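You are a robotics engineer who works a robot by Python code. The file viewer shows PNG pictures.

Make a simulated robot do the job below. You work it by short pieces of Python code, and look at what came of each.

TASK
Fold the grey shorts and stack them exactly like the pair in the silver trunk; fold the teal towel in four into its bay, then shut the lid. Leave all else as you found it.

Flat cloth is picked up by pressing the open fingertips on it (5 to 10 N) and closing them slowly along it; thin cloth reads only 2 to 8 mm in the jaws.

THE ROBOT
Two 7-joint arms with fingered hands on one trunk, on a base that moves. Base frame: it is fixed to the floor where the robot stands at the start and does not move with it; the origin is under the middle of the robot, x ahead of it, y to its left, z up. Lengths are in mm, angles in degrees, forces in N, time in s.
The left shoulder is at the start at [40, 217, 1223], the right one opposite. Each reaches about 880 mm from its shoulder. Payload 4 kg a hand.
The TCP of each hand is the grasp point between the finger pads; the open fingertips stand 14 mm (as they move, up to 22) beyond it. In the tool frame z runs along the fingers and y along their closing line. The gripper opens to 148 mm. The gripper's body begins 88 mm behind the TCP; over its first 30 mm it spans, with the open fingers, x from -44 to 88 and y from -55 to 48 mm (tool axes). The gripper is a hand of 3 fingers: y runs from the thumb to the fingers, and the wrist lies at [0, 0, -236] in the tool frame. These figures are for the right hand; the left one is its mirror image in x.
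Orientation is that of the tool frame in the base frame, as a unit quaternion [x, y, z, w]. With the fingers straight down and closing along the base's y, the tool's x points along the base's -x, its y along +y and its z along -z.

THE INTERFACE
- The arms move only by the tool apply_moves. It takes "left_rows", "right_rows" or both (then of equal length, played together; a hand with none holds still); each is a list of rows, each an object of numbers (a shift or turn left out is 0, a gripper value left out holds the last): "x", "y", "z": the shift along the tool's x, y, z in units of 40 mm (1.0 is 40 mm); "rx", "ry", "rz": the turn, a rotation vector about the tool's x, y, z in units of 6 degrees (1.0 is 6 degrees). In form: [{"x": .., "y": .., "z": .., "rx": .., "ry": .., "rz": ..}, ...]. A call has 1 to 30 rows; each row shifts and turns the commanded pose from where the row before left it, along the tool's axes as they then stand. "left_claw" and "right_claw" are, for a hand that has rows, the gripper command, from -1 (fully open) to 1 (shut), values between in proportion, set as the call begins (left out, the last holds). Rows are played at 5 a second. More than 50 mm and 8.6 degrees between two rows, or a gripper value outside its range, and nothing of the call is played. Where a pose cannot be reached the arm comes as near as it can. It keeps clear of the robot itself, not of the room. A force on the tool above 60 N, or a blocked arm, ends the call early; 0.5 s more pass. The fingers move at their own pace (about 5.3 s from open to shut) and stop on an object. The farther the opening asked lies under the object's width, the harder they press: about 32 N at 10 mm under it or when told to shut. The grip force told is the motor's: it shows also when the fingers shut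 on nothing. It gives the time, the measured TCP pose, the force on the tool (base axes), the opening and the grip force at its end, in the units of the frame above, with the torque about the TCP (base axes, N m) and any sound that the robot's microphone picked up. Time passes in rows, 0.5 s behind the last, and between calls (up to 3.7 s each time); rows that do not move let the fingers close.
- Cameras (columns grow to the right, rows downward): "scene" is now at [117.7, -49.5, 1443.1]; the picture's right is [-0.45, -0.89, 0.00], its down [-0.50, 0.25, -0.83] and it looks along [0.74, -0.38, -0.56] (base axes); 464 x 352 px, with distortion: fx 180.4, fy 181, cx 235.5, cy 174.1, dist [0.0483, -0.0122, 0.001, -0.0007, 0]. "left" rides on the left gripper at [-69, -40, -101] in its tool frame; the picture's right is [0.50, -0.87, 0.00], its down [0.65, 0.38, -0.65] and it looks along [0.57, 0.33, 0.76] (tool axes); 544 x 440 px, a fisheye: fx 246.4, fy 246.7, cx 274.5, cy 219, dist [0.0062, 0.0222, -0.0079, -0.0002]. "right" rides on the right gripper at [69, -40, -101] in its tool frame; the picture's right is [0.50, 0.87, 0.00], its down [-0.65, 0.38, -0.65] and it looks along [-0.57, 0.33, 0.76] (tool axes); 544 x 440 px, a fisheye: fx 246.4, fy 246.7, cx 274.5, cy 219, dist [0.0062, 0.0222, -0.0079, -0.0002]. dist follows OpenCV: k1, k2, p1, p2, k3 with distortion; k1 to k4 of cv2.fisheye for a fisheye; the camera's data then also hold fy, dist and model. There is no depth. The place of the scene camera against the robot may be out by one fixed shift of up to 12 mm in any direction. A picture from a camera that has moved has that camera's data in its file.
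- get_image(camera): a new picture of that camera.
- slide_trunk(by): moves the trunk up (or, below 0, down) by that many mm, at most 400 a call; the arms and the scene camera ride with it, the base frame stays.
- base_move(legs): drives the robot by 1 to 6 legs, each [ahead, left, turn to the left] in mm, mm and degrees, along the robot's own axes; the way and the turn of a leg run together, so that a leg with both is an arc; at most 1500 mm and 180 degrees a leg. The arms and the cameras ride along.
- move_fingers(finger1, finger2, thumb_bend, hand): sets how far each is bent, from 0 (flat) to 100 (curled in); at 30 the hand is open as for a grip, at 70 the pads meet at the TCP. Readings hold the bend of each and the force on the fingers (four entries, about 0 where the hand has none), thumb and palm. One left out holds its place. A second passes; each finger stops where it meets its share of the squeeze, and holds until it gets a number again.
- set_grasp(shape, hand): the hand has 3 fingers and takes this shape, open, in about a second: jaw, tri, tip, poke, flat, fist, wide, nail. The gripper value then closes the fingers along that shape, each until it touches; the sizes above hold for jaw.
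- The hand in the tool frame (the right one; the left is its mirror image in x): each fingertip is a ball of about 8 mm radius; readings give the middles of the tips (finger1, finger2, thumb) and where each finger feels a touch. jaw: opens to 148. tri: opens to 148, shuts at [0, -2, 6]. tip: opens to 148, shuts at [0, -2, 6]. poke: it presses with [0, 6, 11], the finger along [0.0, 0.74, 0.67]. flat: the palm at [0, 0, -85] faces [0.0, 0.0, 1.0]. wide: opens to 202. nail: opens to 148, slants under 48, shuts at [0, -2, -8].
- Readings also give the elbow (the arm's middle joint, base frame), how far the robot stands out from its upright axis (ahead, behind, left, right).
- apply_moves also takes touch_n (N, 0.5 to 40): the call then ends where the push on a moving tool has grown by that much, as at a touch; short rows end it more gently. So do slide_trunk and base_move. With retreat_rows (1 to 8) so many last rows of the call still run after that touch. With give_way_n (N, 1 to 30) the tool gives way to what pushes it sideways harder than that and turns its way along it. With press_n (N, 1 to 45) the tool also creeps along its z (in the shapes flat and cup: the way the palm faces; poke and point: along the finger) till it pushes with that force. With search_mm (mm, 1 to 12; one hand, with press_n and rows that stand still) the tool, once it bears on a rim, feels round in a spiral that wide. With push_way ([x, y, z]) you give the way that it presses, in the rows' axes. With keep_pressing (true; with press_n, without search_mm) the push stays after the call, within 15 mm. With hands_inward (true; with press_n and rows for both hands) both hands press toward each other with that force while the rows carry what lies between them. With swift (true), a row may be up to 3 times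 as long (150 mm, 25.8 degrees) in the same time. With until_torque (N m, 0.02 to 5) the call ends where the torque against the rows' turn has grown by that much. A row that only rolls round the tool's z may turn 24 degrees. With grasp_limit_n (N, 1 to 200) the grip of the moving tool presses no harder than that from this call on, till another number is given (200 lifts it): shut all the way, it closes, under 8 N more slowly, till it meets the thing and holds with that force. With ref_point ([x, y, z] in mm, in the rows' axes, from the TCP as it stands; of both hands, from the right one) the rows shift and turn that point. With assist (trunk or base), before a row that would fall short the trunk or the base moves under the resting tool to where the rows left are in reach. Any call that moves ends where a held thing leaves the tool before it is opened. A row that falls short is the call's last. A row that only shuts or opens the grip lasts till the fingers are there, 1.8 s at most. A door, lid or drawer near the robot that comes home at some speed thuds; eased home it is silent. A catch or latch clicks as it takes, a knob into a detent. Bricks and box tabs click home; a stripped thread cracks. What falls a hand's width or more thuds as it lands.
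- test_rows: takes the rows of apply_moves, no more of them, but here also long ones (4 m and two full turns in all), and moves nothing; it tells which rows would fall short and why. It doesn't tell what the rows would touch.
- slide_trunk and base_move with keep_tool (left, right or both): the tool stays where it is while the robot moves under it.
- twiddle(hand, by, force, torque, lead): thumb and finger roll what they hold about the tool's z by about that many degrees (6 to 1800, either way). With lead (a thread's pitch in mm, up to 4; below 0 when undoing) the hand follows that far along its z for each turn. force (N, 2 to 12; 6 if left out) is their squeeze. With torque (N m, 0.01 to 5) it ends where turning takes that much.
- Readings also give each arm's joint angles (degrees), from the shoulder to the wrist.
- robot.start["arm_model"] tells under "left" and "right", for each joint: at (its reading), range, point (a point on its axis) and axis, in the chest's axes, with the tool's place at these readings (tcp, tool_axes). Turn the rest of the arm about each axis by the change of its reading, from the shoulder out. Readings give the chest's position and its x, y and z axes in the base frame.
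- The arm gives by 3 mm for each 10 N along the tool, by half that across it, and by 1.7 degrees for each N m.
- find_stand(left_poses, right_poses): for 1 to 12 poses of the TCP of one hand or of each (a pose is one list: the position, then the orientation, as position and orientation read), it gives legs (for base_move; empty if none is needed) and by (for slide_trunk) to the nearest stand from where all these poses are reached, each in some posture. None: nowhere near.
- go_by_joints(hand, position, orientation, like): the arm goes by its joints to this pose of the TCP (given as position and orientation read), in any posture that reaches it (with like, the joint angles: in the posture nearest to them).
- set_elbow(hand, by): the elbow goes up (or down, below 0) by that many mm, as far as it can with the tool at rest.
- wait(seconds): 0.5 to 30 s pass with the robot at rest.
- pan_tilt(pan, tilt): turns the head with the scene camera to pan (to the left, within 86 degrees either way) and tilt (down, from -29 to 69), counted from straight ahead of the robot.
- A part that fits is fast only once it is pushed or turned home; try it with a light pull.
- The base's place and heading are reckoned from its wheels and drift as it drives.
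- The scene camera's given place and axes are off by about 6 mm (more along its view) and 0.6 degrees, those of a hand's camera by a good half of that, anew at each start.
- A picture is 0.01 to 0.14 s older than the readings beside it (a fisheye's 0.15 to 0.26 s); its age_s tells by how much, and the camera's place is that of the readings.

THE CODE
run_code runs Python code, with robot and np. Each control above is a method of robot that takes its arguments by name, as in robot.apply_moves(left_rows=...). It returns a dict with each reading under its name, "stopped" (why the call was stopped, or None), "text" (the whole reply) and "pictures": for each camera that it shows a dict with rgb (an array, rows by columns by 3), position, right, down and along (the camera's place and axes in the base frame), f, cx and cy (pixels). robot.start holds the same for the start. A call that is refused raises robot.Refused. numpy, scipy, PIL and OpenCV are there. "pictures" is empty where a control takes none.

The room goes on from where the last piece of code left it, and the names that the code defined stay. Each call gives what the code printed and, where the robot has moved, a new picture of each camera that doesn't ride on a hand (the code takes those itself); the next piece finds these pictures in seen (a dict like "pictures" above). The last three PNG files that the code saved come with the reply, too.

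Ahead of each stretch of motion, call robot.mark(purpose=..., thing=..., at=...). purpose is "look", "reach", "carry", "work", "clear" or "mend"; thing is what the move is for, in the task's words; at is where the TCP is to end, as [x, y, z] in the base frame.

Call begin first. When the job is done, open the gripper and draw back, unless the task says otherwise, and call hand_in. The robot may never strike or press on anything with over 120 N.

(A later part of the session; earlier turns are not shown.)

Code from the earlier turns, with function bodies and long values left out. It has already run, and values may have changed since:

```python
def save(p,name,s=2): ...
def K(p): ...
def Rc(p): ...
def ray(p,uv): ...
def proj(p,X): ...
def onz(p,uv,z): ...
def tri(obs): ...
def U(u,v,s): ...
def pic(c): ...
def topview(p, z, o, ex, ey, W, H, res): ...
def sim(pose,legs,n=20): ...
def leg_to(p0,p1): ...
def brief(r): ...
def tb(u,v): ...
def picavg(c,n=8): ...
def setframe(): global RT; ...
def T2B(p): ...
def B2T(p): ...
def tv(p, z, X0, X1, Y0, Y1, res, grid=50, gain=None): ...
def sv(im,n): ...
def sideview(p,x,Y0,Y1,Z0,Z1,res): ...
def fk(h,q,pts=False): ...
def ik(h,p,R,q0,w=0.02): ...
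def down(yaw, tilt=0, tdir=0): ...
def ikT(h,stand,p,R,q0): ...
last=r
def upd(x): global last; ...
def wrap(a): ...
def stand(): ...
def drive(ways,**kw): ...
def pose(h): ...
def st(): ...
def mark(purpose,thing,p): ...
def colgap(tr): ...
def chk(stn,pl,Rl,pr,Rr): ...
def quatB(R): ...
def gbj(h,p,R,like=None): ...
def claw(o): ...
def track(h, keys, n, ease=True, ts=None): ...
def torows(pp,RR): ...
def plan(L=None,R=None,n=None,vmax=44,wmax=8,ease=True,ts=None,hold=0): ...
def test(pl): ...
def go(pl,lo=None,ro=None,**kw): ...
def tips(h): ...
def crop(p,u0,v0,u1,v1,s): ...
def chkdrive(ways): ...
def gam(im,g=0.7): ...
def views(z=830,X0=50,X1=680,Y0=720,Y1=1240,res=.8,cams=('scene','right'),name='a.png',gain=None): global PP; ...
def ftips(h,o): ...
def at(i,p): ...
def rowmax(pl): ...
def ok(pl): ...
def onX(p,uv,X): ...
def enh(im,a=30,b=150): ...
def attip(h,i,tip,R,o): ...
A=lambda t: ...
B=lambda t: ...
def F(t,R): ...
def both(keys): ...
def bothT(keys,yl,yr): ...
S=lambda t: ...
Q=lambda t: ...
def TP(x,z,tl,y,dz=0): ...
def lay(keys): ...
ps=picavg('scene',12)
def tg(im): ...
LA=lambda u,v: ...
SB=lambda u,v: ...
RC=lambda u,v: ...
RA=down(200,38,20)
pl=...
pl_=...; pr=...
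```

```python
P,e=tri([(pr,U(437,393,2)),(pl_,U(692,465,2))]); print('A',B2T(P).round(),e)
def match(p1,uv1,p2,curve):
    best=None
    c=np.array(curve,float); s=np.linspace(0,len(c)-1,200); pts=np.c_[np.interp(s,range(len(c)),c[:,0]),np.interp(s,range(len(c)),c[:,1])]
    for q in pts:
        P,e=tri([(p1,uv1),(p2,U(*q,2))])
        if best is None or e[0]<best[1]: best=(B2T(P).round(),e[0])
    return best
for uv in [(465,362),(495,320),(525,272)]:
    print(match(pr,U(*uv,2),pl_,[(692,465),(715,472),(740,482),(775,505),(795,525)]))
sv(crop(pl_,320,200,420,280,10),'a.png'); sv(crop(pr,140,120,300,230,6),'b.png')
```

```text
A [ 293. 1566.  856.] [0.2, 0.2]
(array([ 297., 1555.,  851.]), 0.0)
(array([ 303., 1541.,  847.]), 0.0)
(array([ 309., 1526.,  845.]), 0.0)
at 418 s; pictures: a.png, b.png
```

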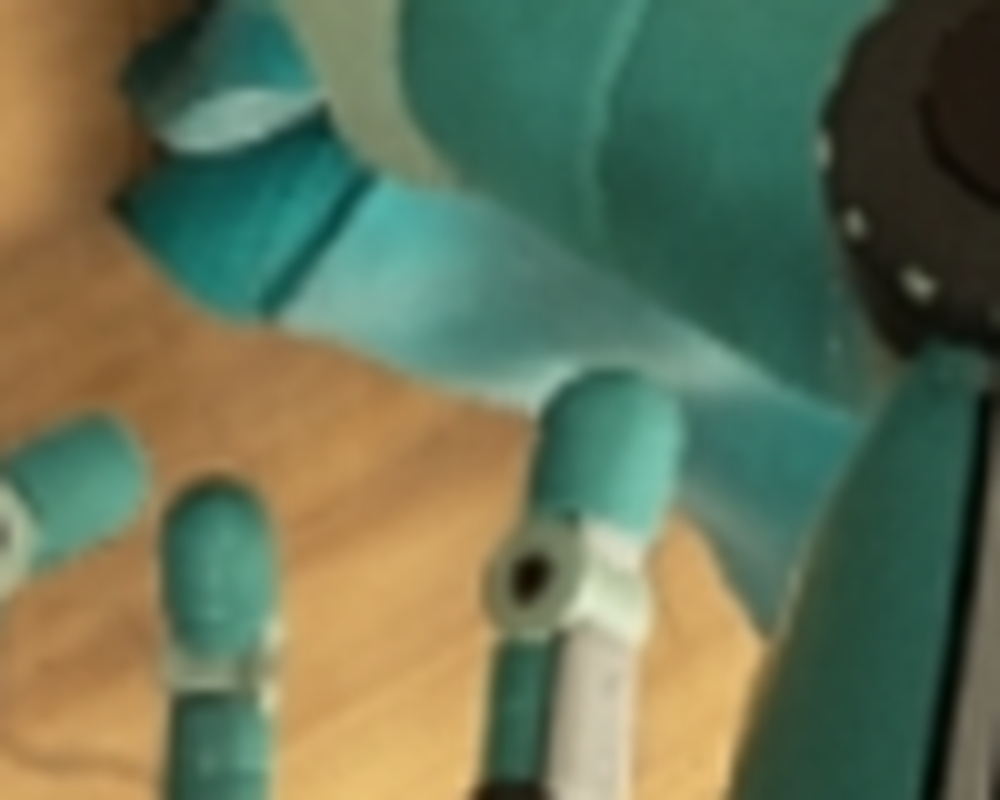

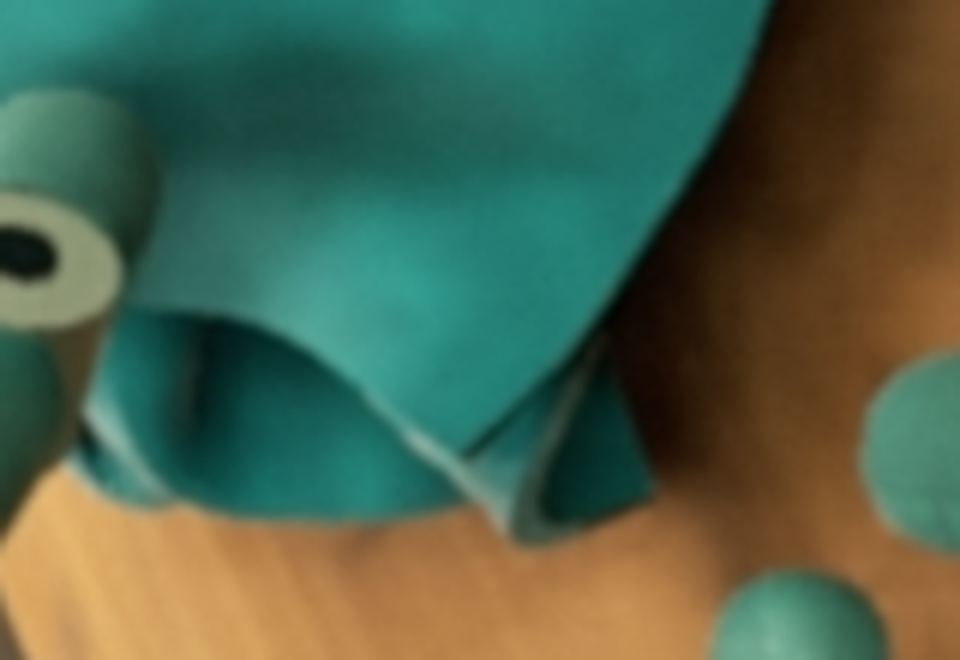

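```python
pl=plan(R=[F((290,1512,834),RA),F((322,1521,833),RA),F((327,1526,850),RA),F((326,1535,868),RA),F((320,1548,876),RA)],vmax=13)
if ok(pl):
    upd(robot.move_fingers(thumb_bend=24,hand='right'))
    go(pl); st()
    pr=picavg('right',4); pl_=picavg('left',4)
    save(pr,'r.png',2); sv(crop(pl_,300,120,460,300,6),'a.png')
```

```text
rows {'right_rows': 14} {'right_rows': (np.float64(12.8), np.float64(0.0))} 
t 422.2 stand [-257.2 1497.2    0.1] chest z 1110.2 sound None
left [ 274.6 1746.2  989.8] z [0.17, -0.01, -0.98] yaw 175 F [ 0.2 -0.6 -0.4] open 63.2 grip 0.0 q [121.0, 43.0, -115.0, 101.0, -104.0, 92.0, 21.0]
right [ 322.3 1548.5  885.6] z [0.58, 0.21, -0.79] yaw 200 F [ 0.6 -0.9  1.6] open 86.4 grip 0.1 q [90.0, 14.0, -97.0, 103.0, -153.0, 85.0, 52.0]
at 422 s; pictures: scene, r.png, a.png
```

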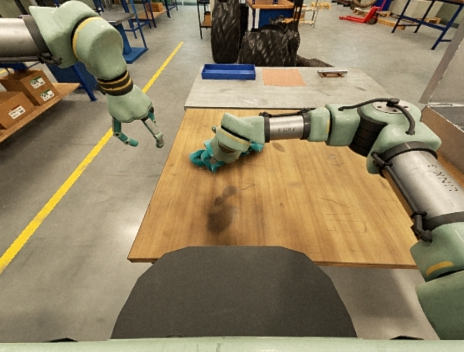

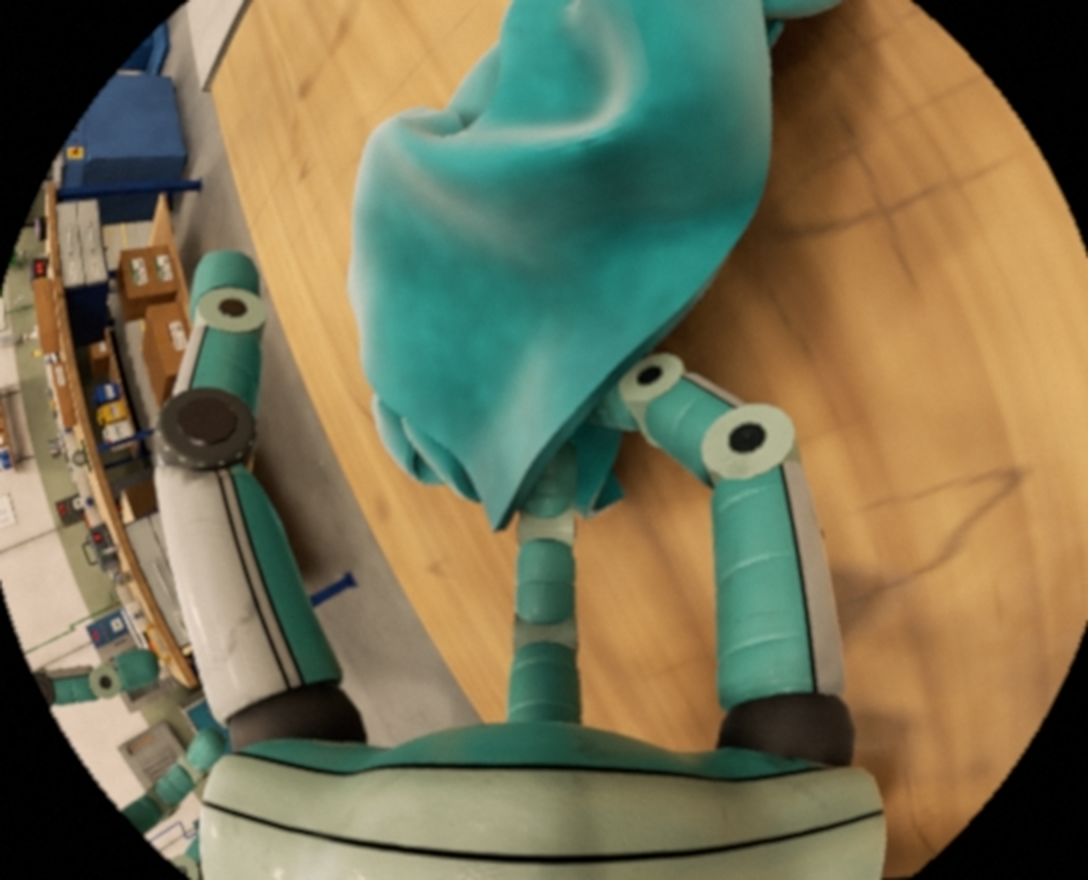

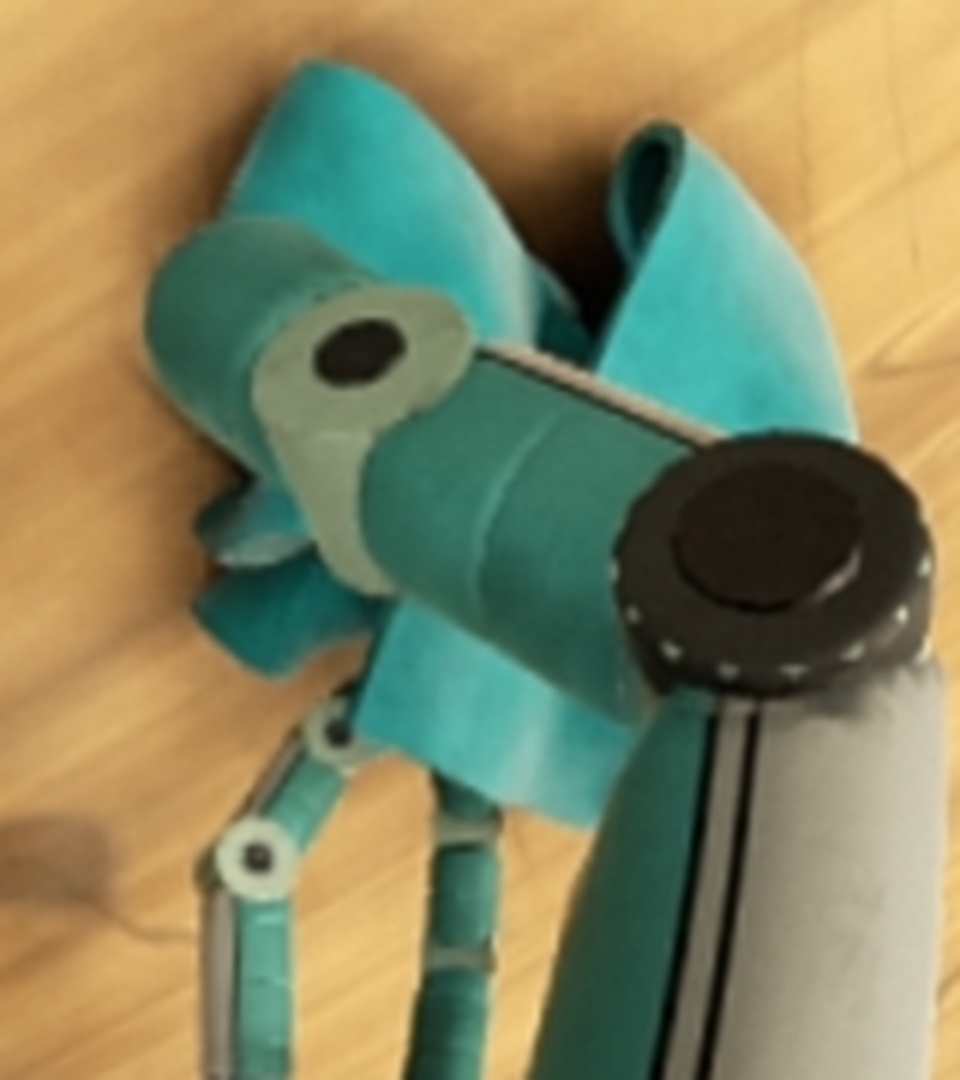

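```python
x=upd(robot.move_fingers(thumb_bend=70,hand='right')); print(x['right_bend'])
x=go({'right_rows':[{} for i in range(4)]},ro=0); print(x['right_bend'],x['right_opening'],x['right_finger_force'])
mark('carry','teal towel',(340,1470,1400))
pl=plan(R=[((330,1540,960),down(195,38,15)),((345,1500,1080),down(188,38,8)),((340,1470,1190),down(180,38,0))],vmax=40)
if ok(pl):
    go(pl)
    upd(robot.slide_trunk(by=205)); st()
    ps=picavg('scene',6); pl_=picavg('left',4); pr=picavg('right',3)
    save(ps,'s.png',2); save(pl_,'l.png',2); save(pr,'r.png',2)
```

```text
[66.0, 66.0, 70.0]
[68.0, 68.0, 70.0] 0.0 32.3
rows {'right_rows': 11} {'right_rows': (np.float64(37.0), np.float64(2.3))} 
t 431.6 stand [-257.2 1497.2    0.1] chest z 1319.0 sound None
left [ 275.3 1746.1 1194.1] z [0.17, -0.01, -0.98] yaw 175 F [ 0.5 -0.3 -0.9] open 63.2 grip 0.1 q [121.0, 43.0, -115.0, 101.0, -104.0, 91.0, 21.0]
right [ 339.8 1472.  1394.9] z [0.62, -0.01, -0.78] yaw 180 F [ 1.1 -0.7  0.6] open 0.0 grip 32.1 q [123.0, 14.0, -89.0, 85.0, -131.0, 108.0, 36.0]
at 438 s; pictures: scene, s.png, l.png, r.png
```

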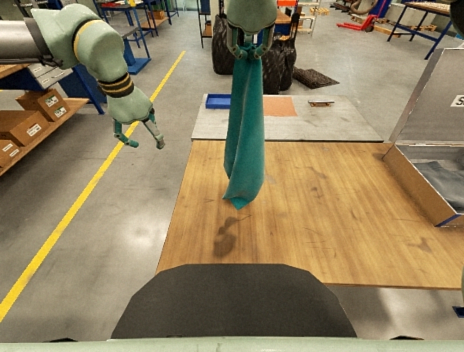

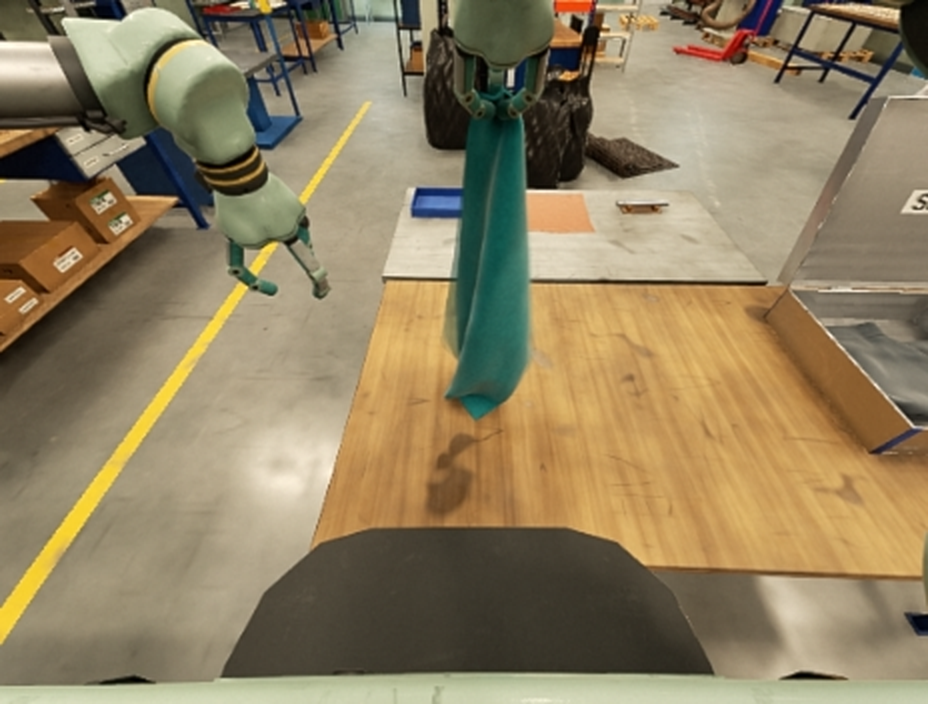

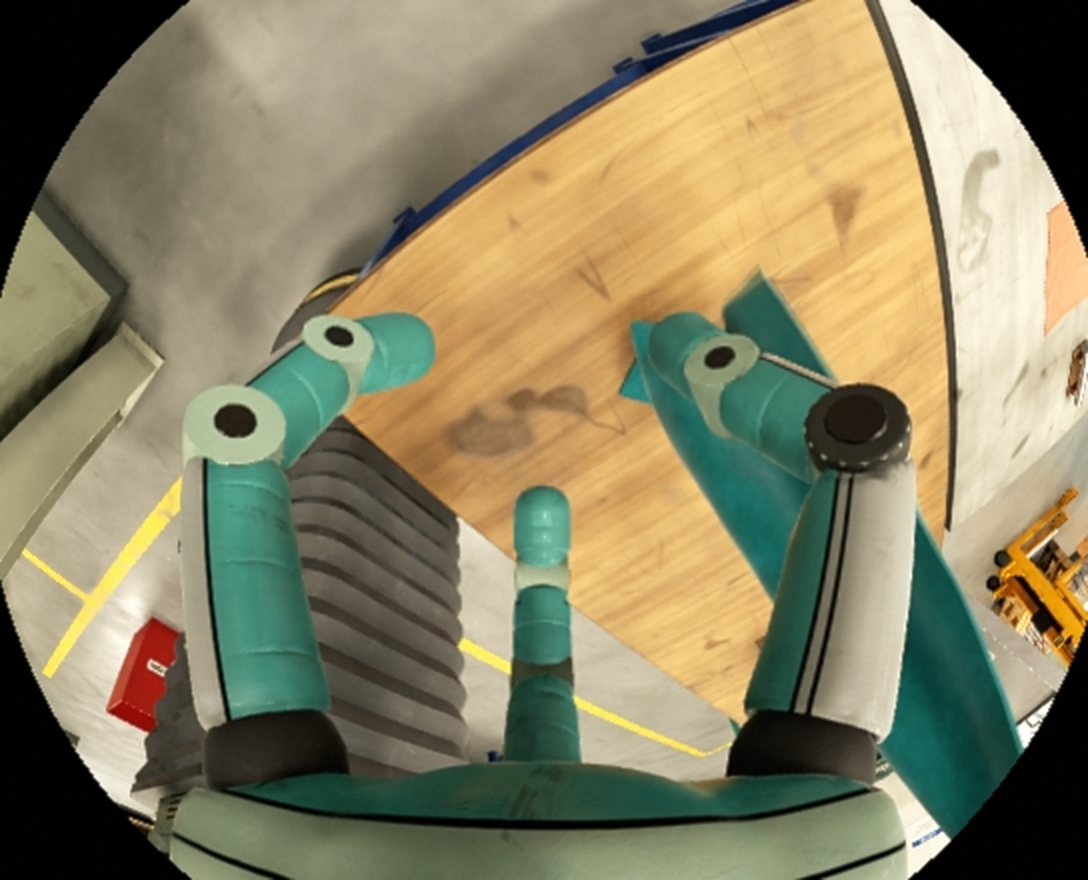

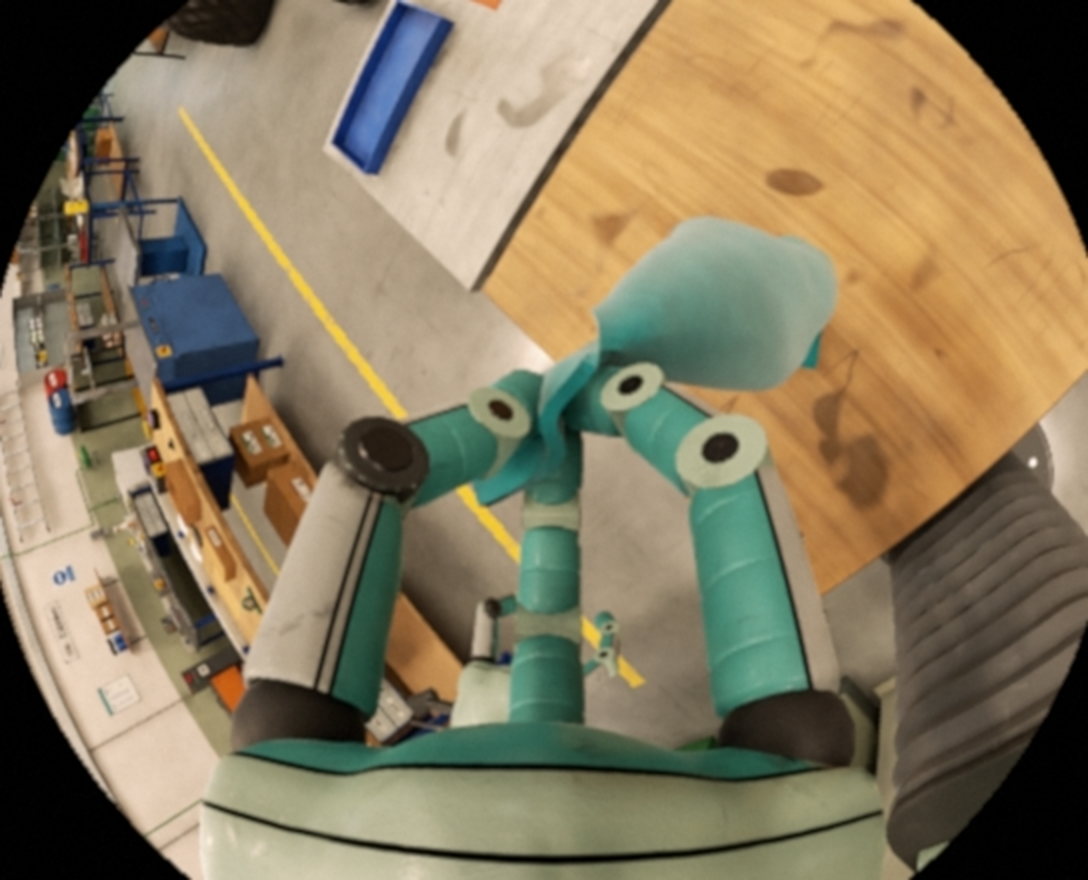

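```python
ps=picavg('scene',8); pl_=picavg('left',4)
sv(crop(ps,205,40,285,220,7),'a.png'); sv(crop(pl_,295,120,440,260,7),'b.png')
for nm,ob in [('left corner',[(pl_,U(758,270,2)),(ps,U(446,340,2))]),('front corner',[(pl_,U(632,323,2)),(ps,U(447,397,2))]),('low',[(pl_,U(620,393,2)),(ps,U(478,418,2))])]:
    P,e=tri(ob); print(nm,B2T(P).round(),e, np.linalg.norm(B2T(P)-pose('right')[0]).round())
```

```text
left corner [ 451. 1562.  887.] [1.2, 1.2] 528.0
front corner [ 320. 1559.  834.] [3.4, 3.4] 568.0
low [ 265. 1491.  833.] [5.1, 5.1] 567.0
at 438 s; pictures: a.png, b.png
```

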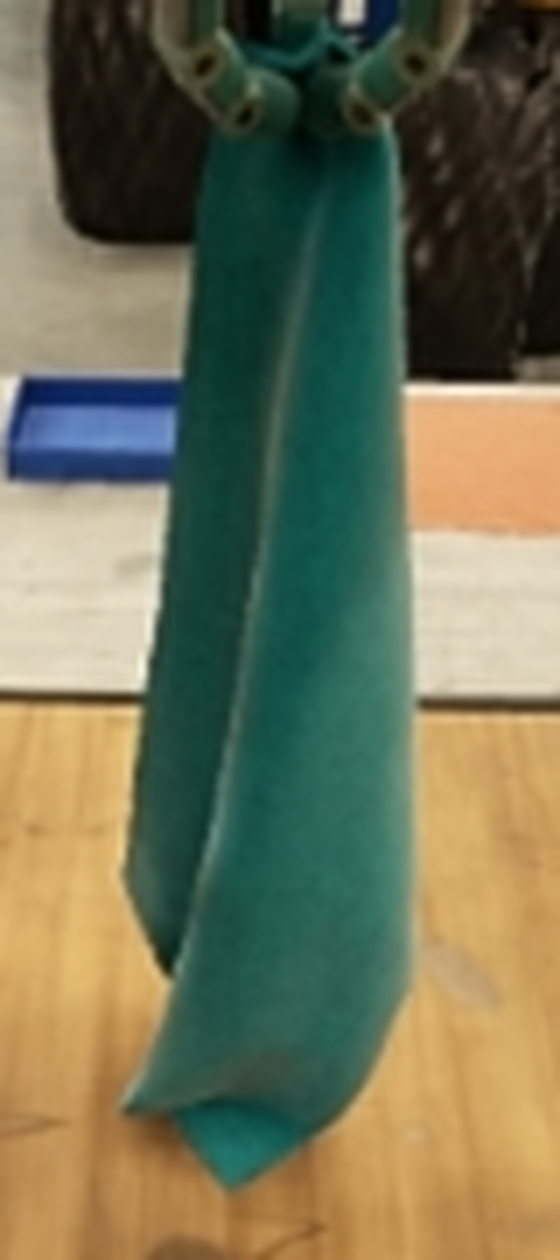

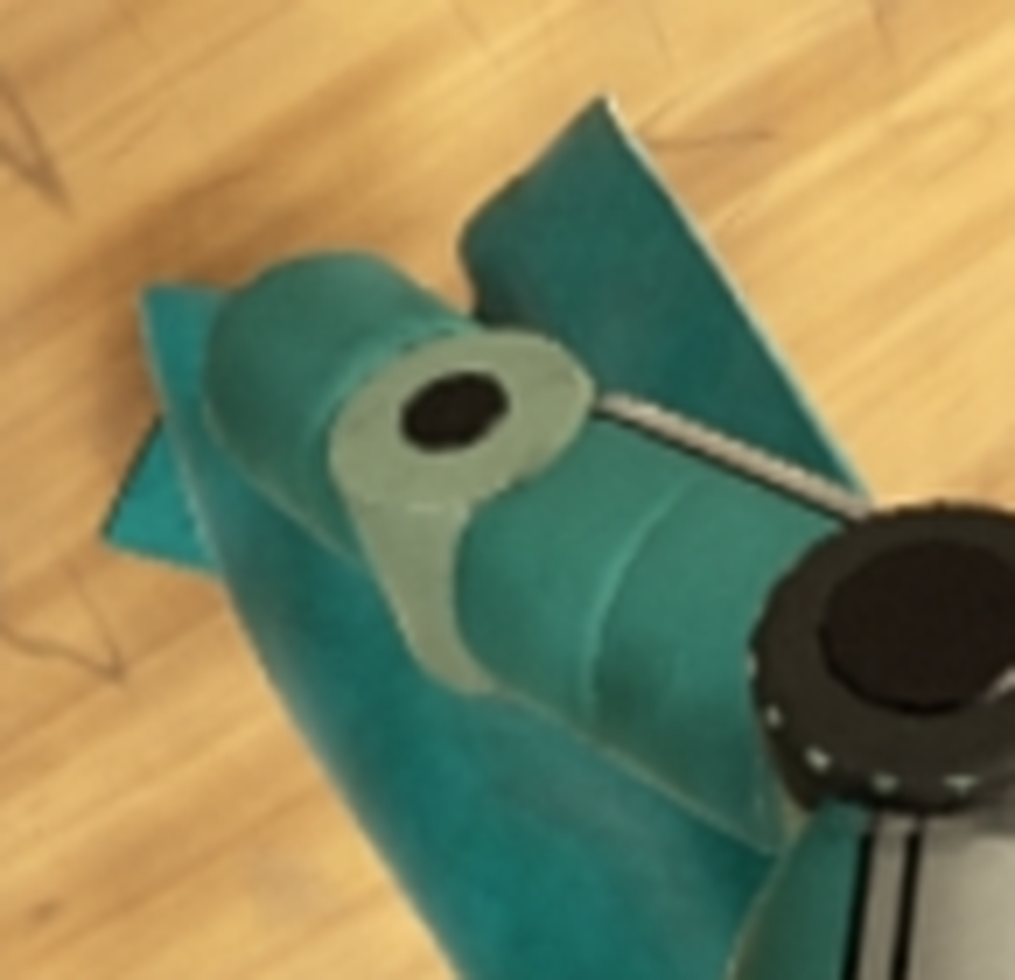

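```python
for tl,zz in ((45,1570),(50,1570),(55,1560)):
    pl=plan(R=[((325,1465,1480),down(200,42,20)),((290,1450,zz),down(250,tl,70))],L=[((270,1790,1180),down(178,22,-70))],vmax=25,wmax=5)
    if ok(pl): break
else: pl=None
if pl:
    mark('carry','teal towel',(290,1450,zz))
    go(pl,lo=90); upd(robot.wait(seconds=1.5)); st()
    ps=picavg('scene',3); pl_=picavg('left',2)
    save(ps,'s.png',2); save(pl_,'l.png',2)
```

```text
rows {'left_rows': 18, 'right_rows': 18} {'left_rows': (np.float64(3.3), np.float64(1.5)), 'right_rows': (np.float64(16.8), np.float64(5.0))} 
t 445.1 stand [-257.2 1497.2    0.1] chest z 1318.9 sound None
left [ 269.3 1789.5 1181.4] z [0.13, -0.34, -0.93] yaw 179 F [ 0.3 -1.1 -1.5] open 89.0 grip 0.0 q [113.0, 57.0, -109.0, 95.0, -90.0, 85.0, 7.0]
right [ 289.1 1448.7 1571. ] z [0.24, 0.67, -0.71] yaw 250 F [-0.3 -0.7  1.3] open 0.0 grip 31.9 q [128.0, 20.0, -74.0, 49.0, -93.0, 113.0, -58.0]
at 446 s; pictures: scene, s.png, l.png
```

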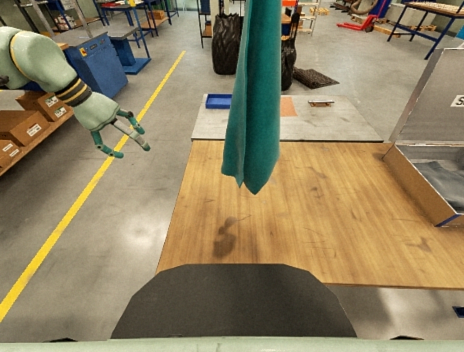

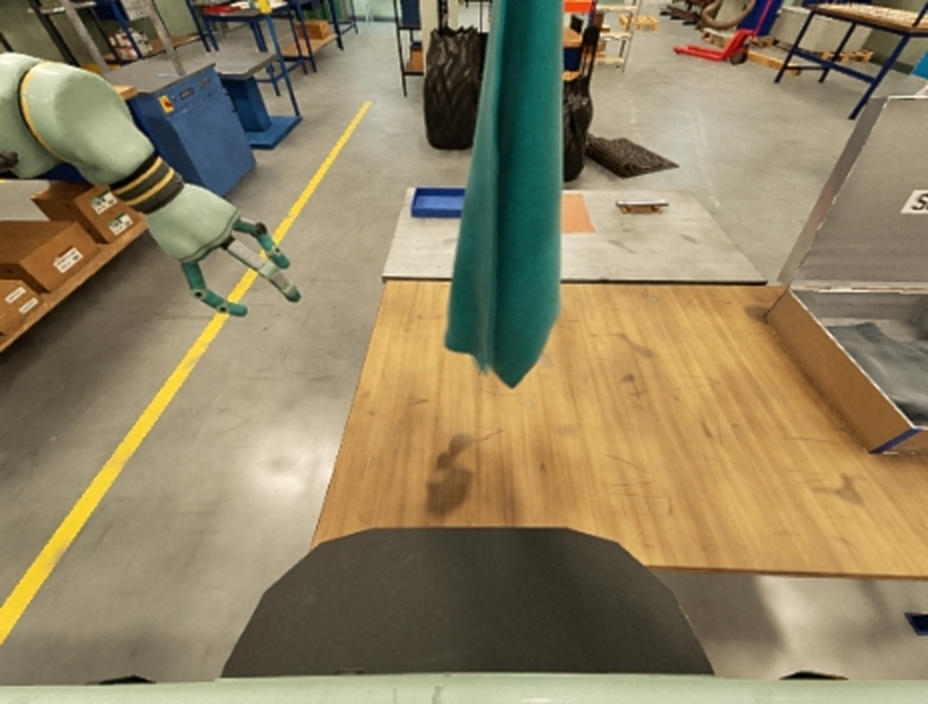

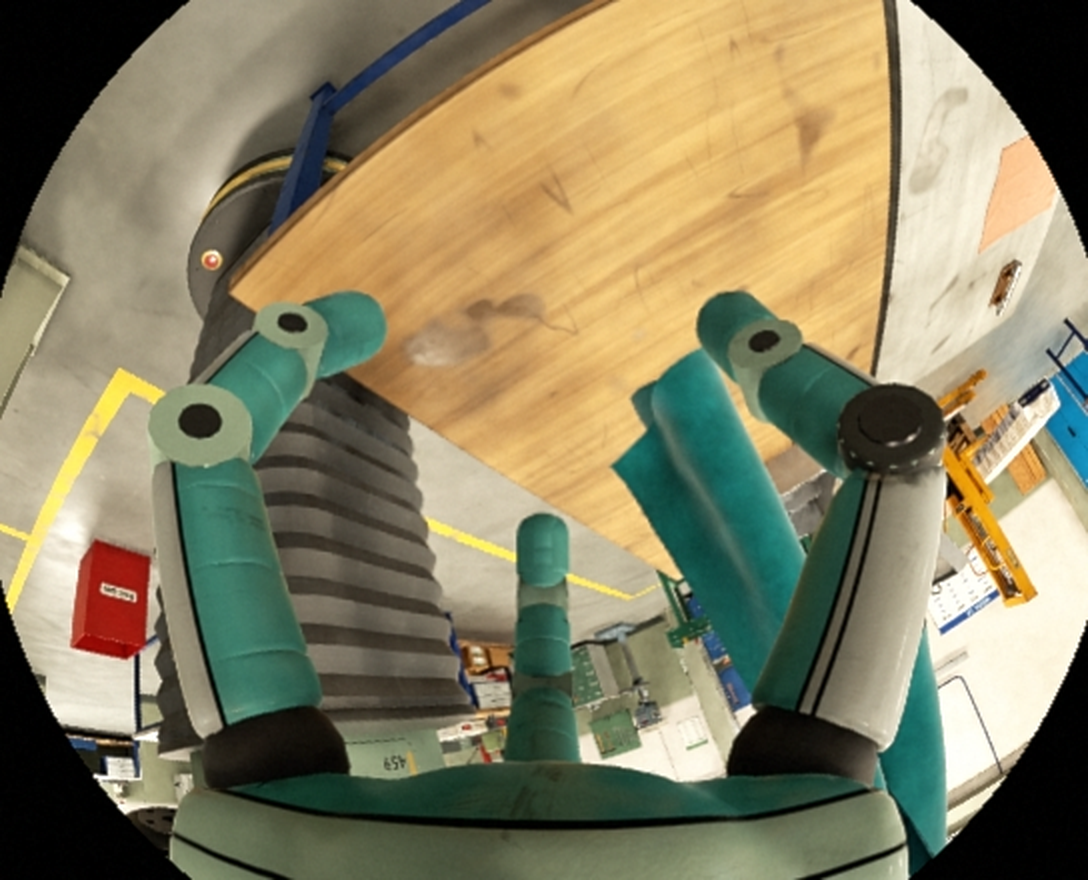

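```python
ps=pic('scene'); pl_=pic('left'); pr=pic('right')
sv(np.hstack([gam(crop(ps,210,90,295,205,8),.7),gam(crop(pl_,295,160,380,275,8),.7)]),'a.png')
save(pr,'r.png',2)
ps2=pic('scene'); pl2=pic('left')
sv(np.hstack([gam(crop(ps2,210,90,295,205,8),.7),gam(crop(pl2,295,160,380,275,8),.7)]),'b.png')
```

```text
at 446 s; pictures: a.png, r.png, b.png
```

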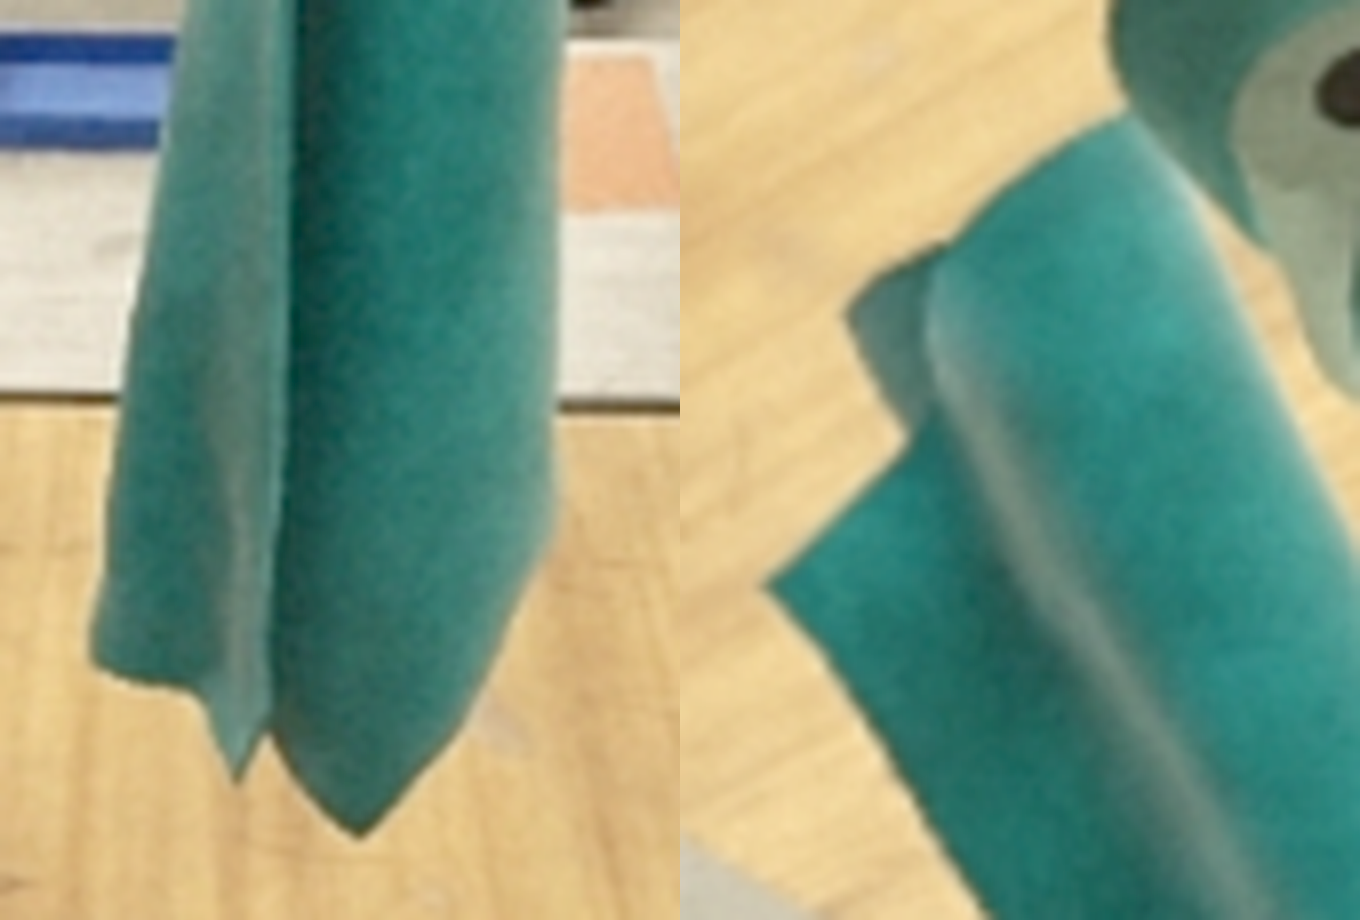

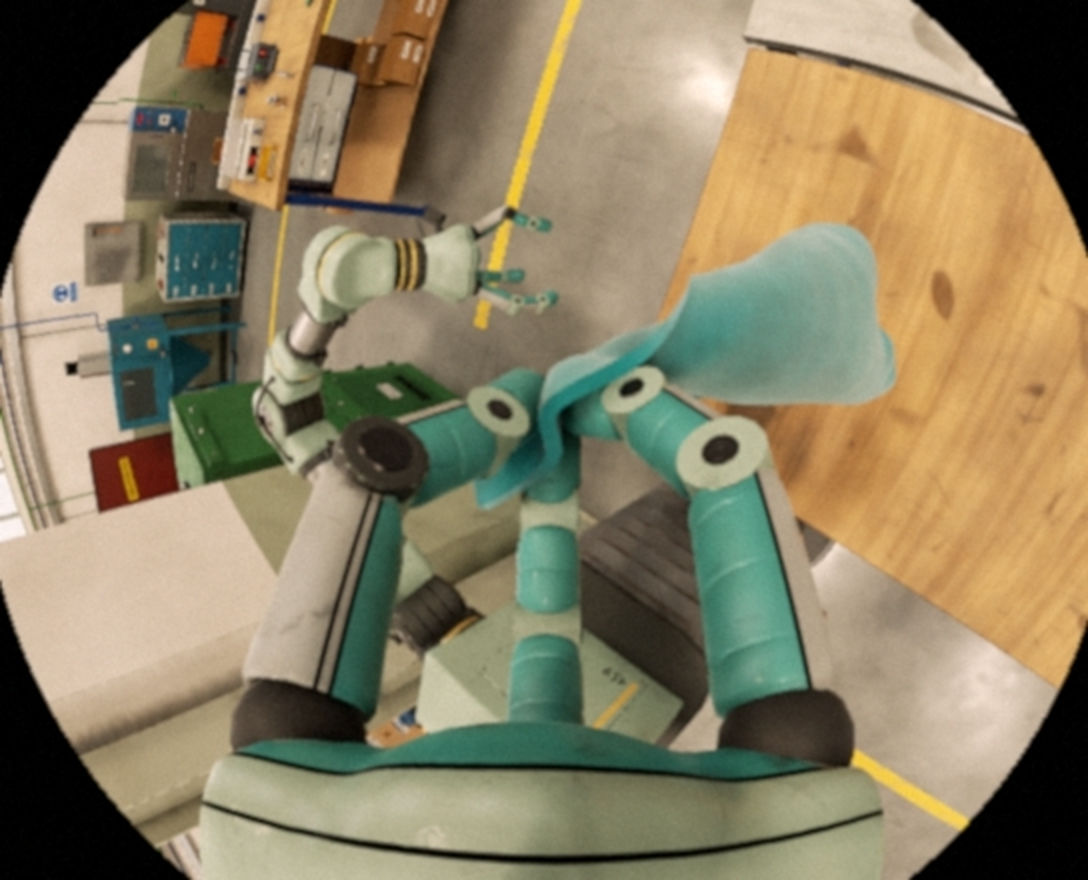

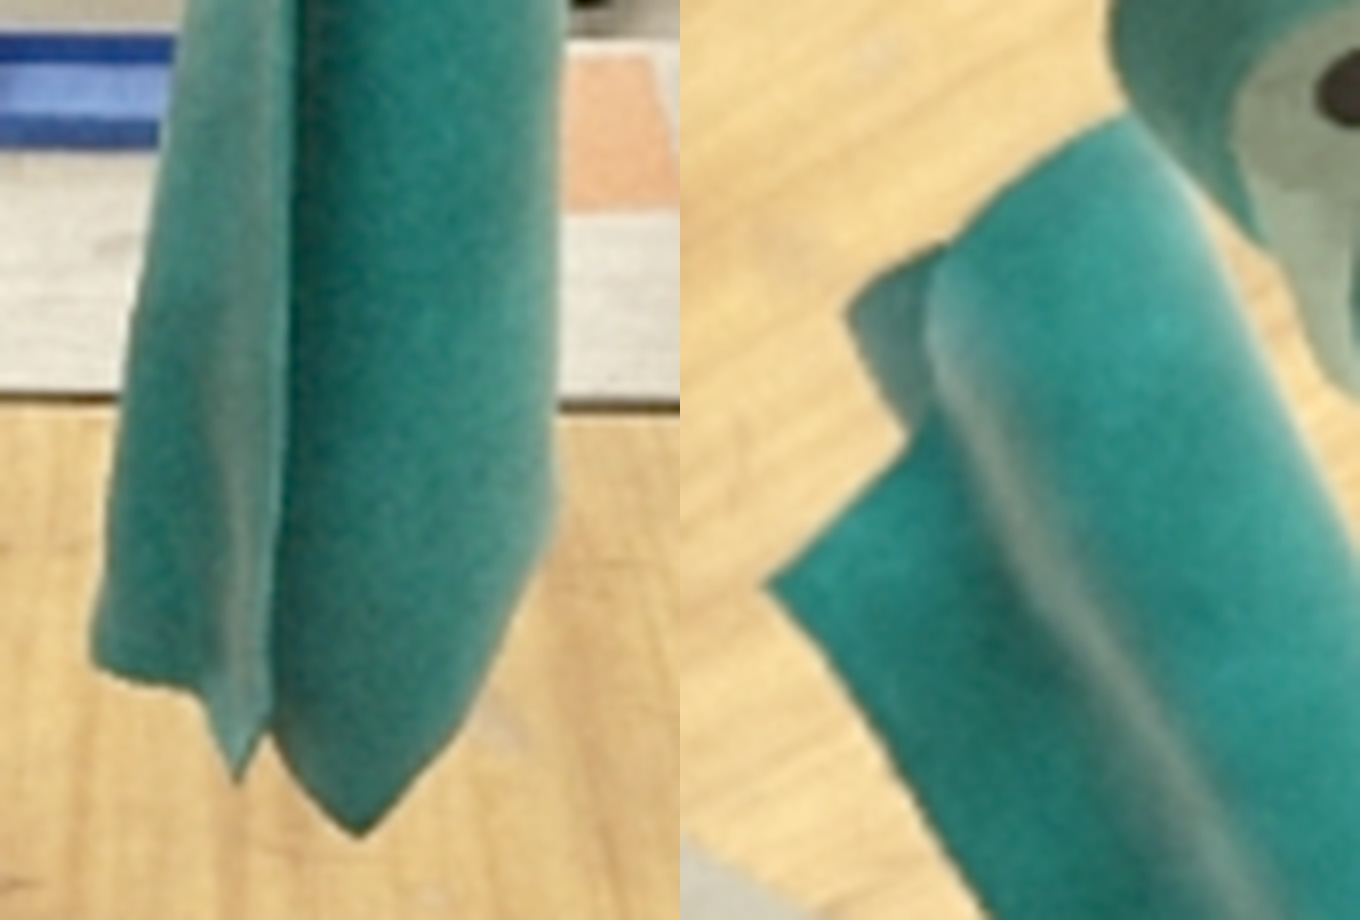

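```python
SS=lambda u,v:(ps,[210+(u+.5)/8-.5,90+(v+.5)/8-.5]); LL=lambda u,v:(pl_,[295+(u-680+.5)/8-.5,160+(v+.5)/8-.5])
pin=tips('right').mean(0); print(pin)
for nm,ob in [('corner',[SS(237,785),LL(765,585)]),('low',[SS(360,838),LL(845,315)]),('fold l',[SS(95,660),LL(935,270)]),('fold l2',[SS(95,660),LL(1000,195)]),('fold l3',[SS(95,660),LL(1120,115)])]:
    P,e=tri(ob); print(nm,B2T(P).round(),e, np.linalg.norm(B2T(P)-pin).round())
sv(gam(crop(ps,200,0,300,205,5),.7),'a.png')
```

```text
[ 289.8 1451.6 1564.6]
corner [ 219. 1491. 1043.] [3.2, 3.2] 528.0
low [ 259. 1430.  949.] [3.8, 3.8] 617.0
fold l [ 292. 1554. 1036.] [4.9, 4.9] 538.0
fold l2 [ 308. 1553. 1024.] [0.4, 0.4] 550.0
fold l3 [ 332. 1551. 1013.] [9.7, 9.7] 562.0
at 446 s; pictures: a.png
```

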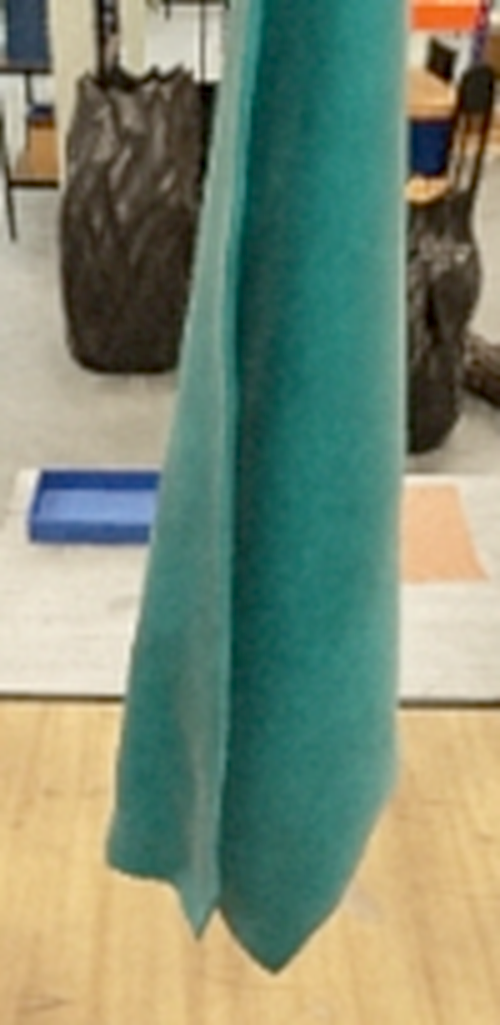

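```python
def side(dirdeg,t):
    d=np.radians(dirdeg); z=np.array([np.cos(d)*np.sin(np.radians(t)),np.sin(d)*np.sin(np.radians(t)),-np.cos(np.radians(t))])
    y=np.array([np.sin(d),-np.cos(d),0]); return np.c_[np.cross(y,z),y,z]
s=stand(); S4=(s[0],s[1],s[2],last['chest position'][2])
q0=last['left_joint angles']
for d in (15,0,-15,-30,-60):
    for t in (55,70,85):
        q,e=ikT('left',S4,(235,1495,1062),side(d,t),q0)[:2]; print(d,t,q.round(),round(e,1))
```

```text
15 55 [  97.   -3. -112.  106. -162.  122.  170.] 20.4
15 70 [  4. -21. -40. 114. -37. -88. -28.] 0.3
15 85 [ -4. -21. -37. 108. -65. -61. -23.] 0.0
0 55 [  99.    6. -113.  116. -162.  106.  170.] 19.8
0 70 [  8.  -8. -43. 124. -16. -90. -34.] 0.0
0 85 [  2.  -4. -45. 118. -40. -66. -27.] 0.0
-15 55 [ 100.   14. -116.  122. -162.   86.  170.] 18.3
-15 70 [  33.   18.  -67.  129.   12. -102.   -2.] 0.0
-15 85 [ 19.  18. -62. 124. -21. -75. -10.] 0.0
-30 55 [  93.   28. -109.  124. -162.   67.  156.] 15.8
-30 70 [ 63.  32. -99. 131.  13. -85.  19.] 0.0
-30 85 [ 39.  33. -81. 125. -17. -67.   7.] 0.0
-60 55 [  53.   37.  -66.  120. -146.   59.   92.] 0.0
-60 70 [  83.   40. -119.  119.  -23.  -28.   25.] 0.0
-60 85 [ 53.  44. -88. 113. -54. -15.  29.] 0.0
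at 446 s; pictures: none, as the robot has not moved
```

```python
for d in (-60,-75,-90):
    for t in (55,65,75):
        q,e=ikT('left',S4,(310,1500,1062),side(d,t),q0)[:2]; print(d,t,q.round(),round(e,1))
pl=plan(R=[((275,1425,1568),down(165,45,-15))],L=[((290,1640,1105),side(-78,60))],vmax=25,wmax=4)
if ok(pl):
    mark('reach','teal towel',(310,1500,1062))
    go(pl,lo=80); upd(robot.wait(seconds=1.0)); st()
```

```text
-60 55 [  62.   35.  -73.  104. -129.   47.   83.] 0.0
-60 65 [  52.   36.  -64.  104. -127.   38.   77.] 0.0
-60 75 [  72.   39. -102.  102.  -47.   -9.   34.] 0.0
-75 55 [ 77.  35. -93.  92. -81.  35.  46.] 0.0
-75 65 [ 69.  37. -86.  91. -68.  30.  30.] 0.0
-75 75 [ 57.  36. -73.  88. -59.  32.  12.] 0.0
-90 55 [ 76.  30. -88.  78. -67.  55.  10.] 0.0
-90 65 [ 68.  31. -81.  75. -59.  56.  -1.] 0.0
-90 75 [ 62.  30. -74.  70. -53.  60. -14.] 0.0
rows {'left_rows': 28, 'right_rows': 28} {'left_rows': (np.float64(7.7), np.float64(1.9)), 'right_rows': (np.float64(1.3), np.float64(3.9))} 
t 453.7 stand [-257.2 1497.2    0.1] chest z 1318.7 sound None
left [ 290.1 1639.8 1106.2] z [0.18, -0.85, -0.5] yaw 192 F [-0.9 -0.  -2.5] open 79.8 grip 0.1 q [79.0, 54.0, -91.0, 94.0, -56.0, 47.0, 11.0]
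right [ 274.6 1425.4 1567.5] z [0.68, -0.18, -0.71] yaw 165 F [ 1.4 -0.2  0.1] open 0.0 grip 32.1 q [146.0, 11.0, -96.0, 72.0, -126.0, 122.0, 28.0]
at 454 s; pictures: scene
```

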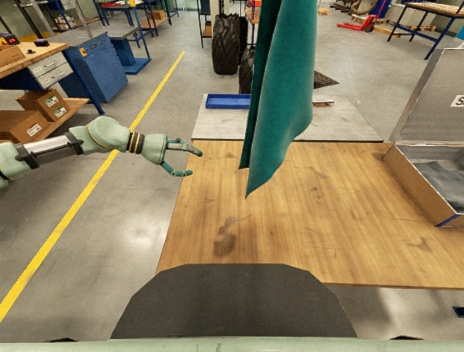

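```python
ps=picavg('scene',3); pl_=picavg('left',3)
save(ps,'s.png',2); save(pl_,'l.png',2)
```

```text
at 454 s; pictures: s.png, l.png
```

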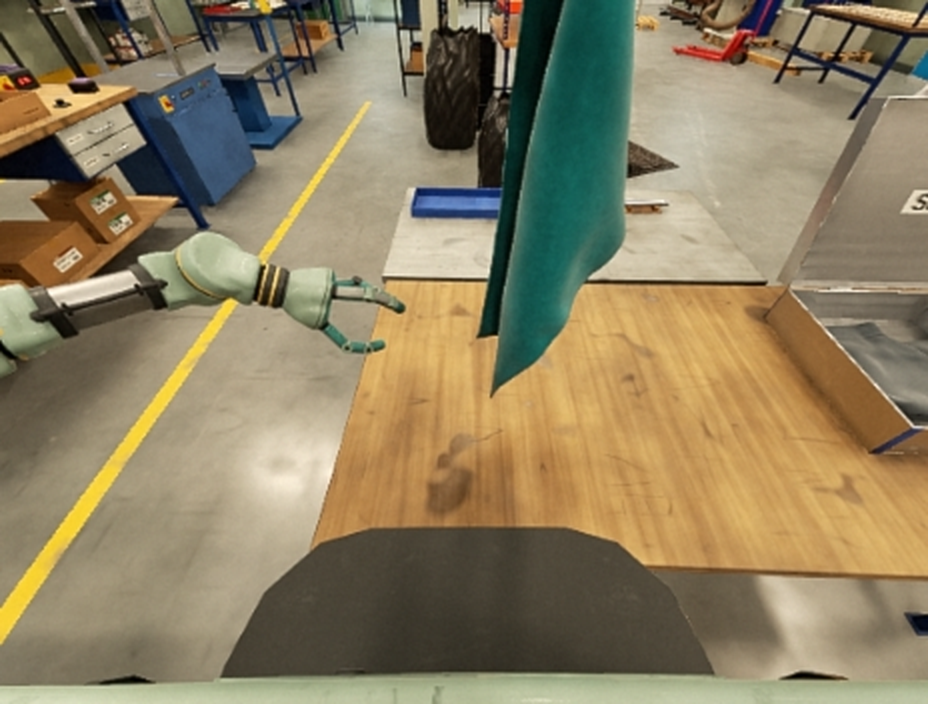

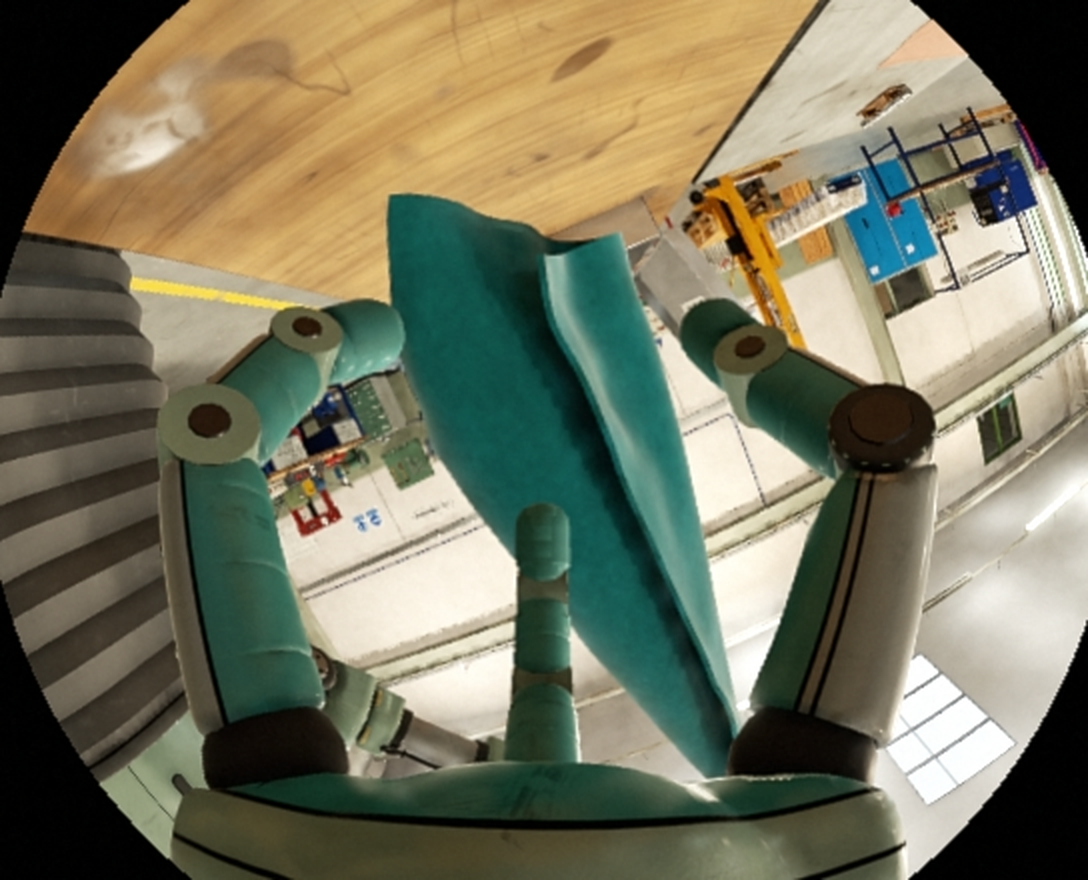

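```python
sv(np.hstack([gam(crop(ps,225,130,275,205,10),.7),gam(crop(pl_,255,105,330,180,10),.7)]),'a.png')
P,e=tri([(ps,U(477,338,2)),(pl_,U(543,256,2))]); Pc=B2T(P); print('corner',Pc.round(),e,np.linalg.norm(Pc-tips('right').mean(0)))
P,e=tri([(ps,U(491,398,2)),(pl_,U(388,196,2))]); print('low',B2T(P).round(),e)
for uv in [(545,300),(560,345),(590,400)]:
    print(match(pl_,U(*uv,2),ps,[(477,338),(484,305),(492,260),(500,215),(505,170)]))
for uv in [(560,255),(590,243),(622,235)]:
    print([B2T(onz(pl_,U(*uv,2),z)).round() for z in (1040,1030,1020)])
```

```text
corner [ 311. 1492. 1036.] [1.9, 1.9] 530.2418254455002
low [ 242. 1466.  945.] [3.3, 3.3]
(array([ 300., 1491., 1058.]), 0.2)
(array([ 297., 1488., 1084.]), 0.3)
(array([ 299., 1483., 1120.]), 0.2)
[array([ 318., 1497., 1040.]), array([ 321., 1451., 1030.]), array([ 324., 1404., 1020.])]
[array([ 337., 1493., 1040.]), array([ 343., 1445., 1030.]), array([ 348., 1398., 1020.])]
[array([ 358., 1477., 1040.]), array([ 368., 1426., 1030.]), array([ 377., 1376., 1020.])]
at 454 s; pictures: a.png
```

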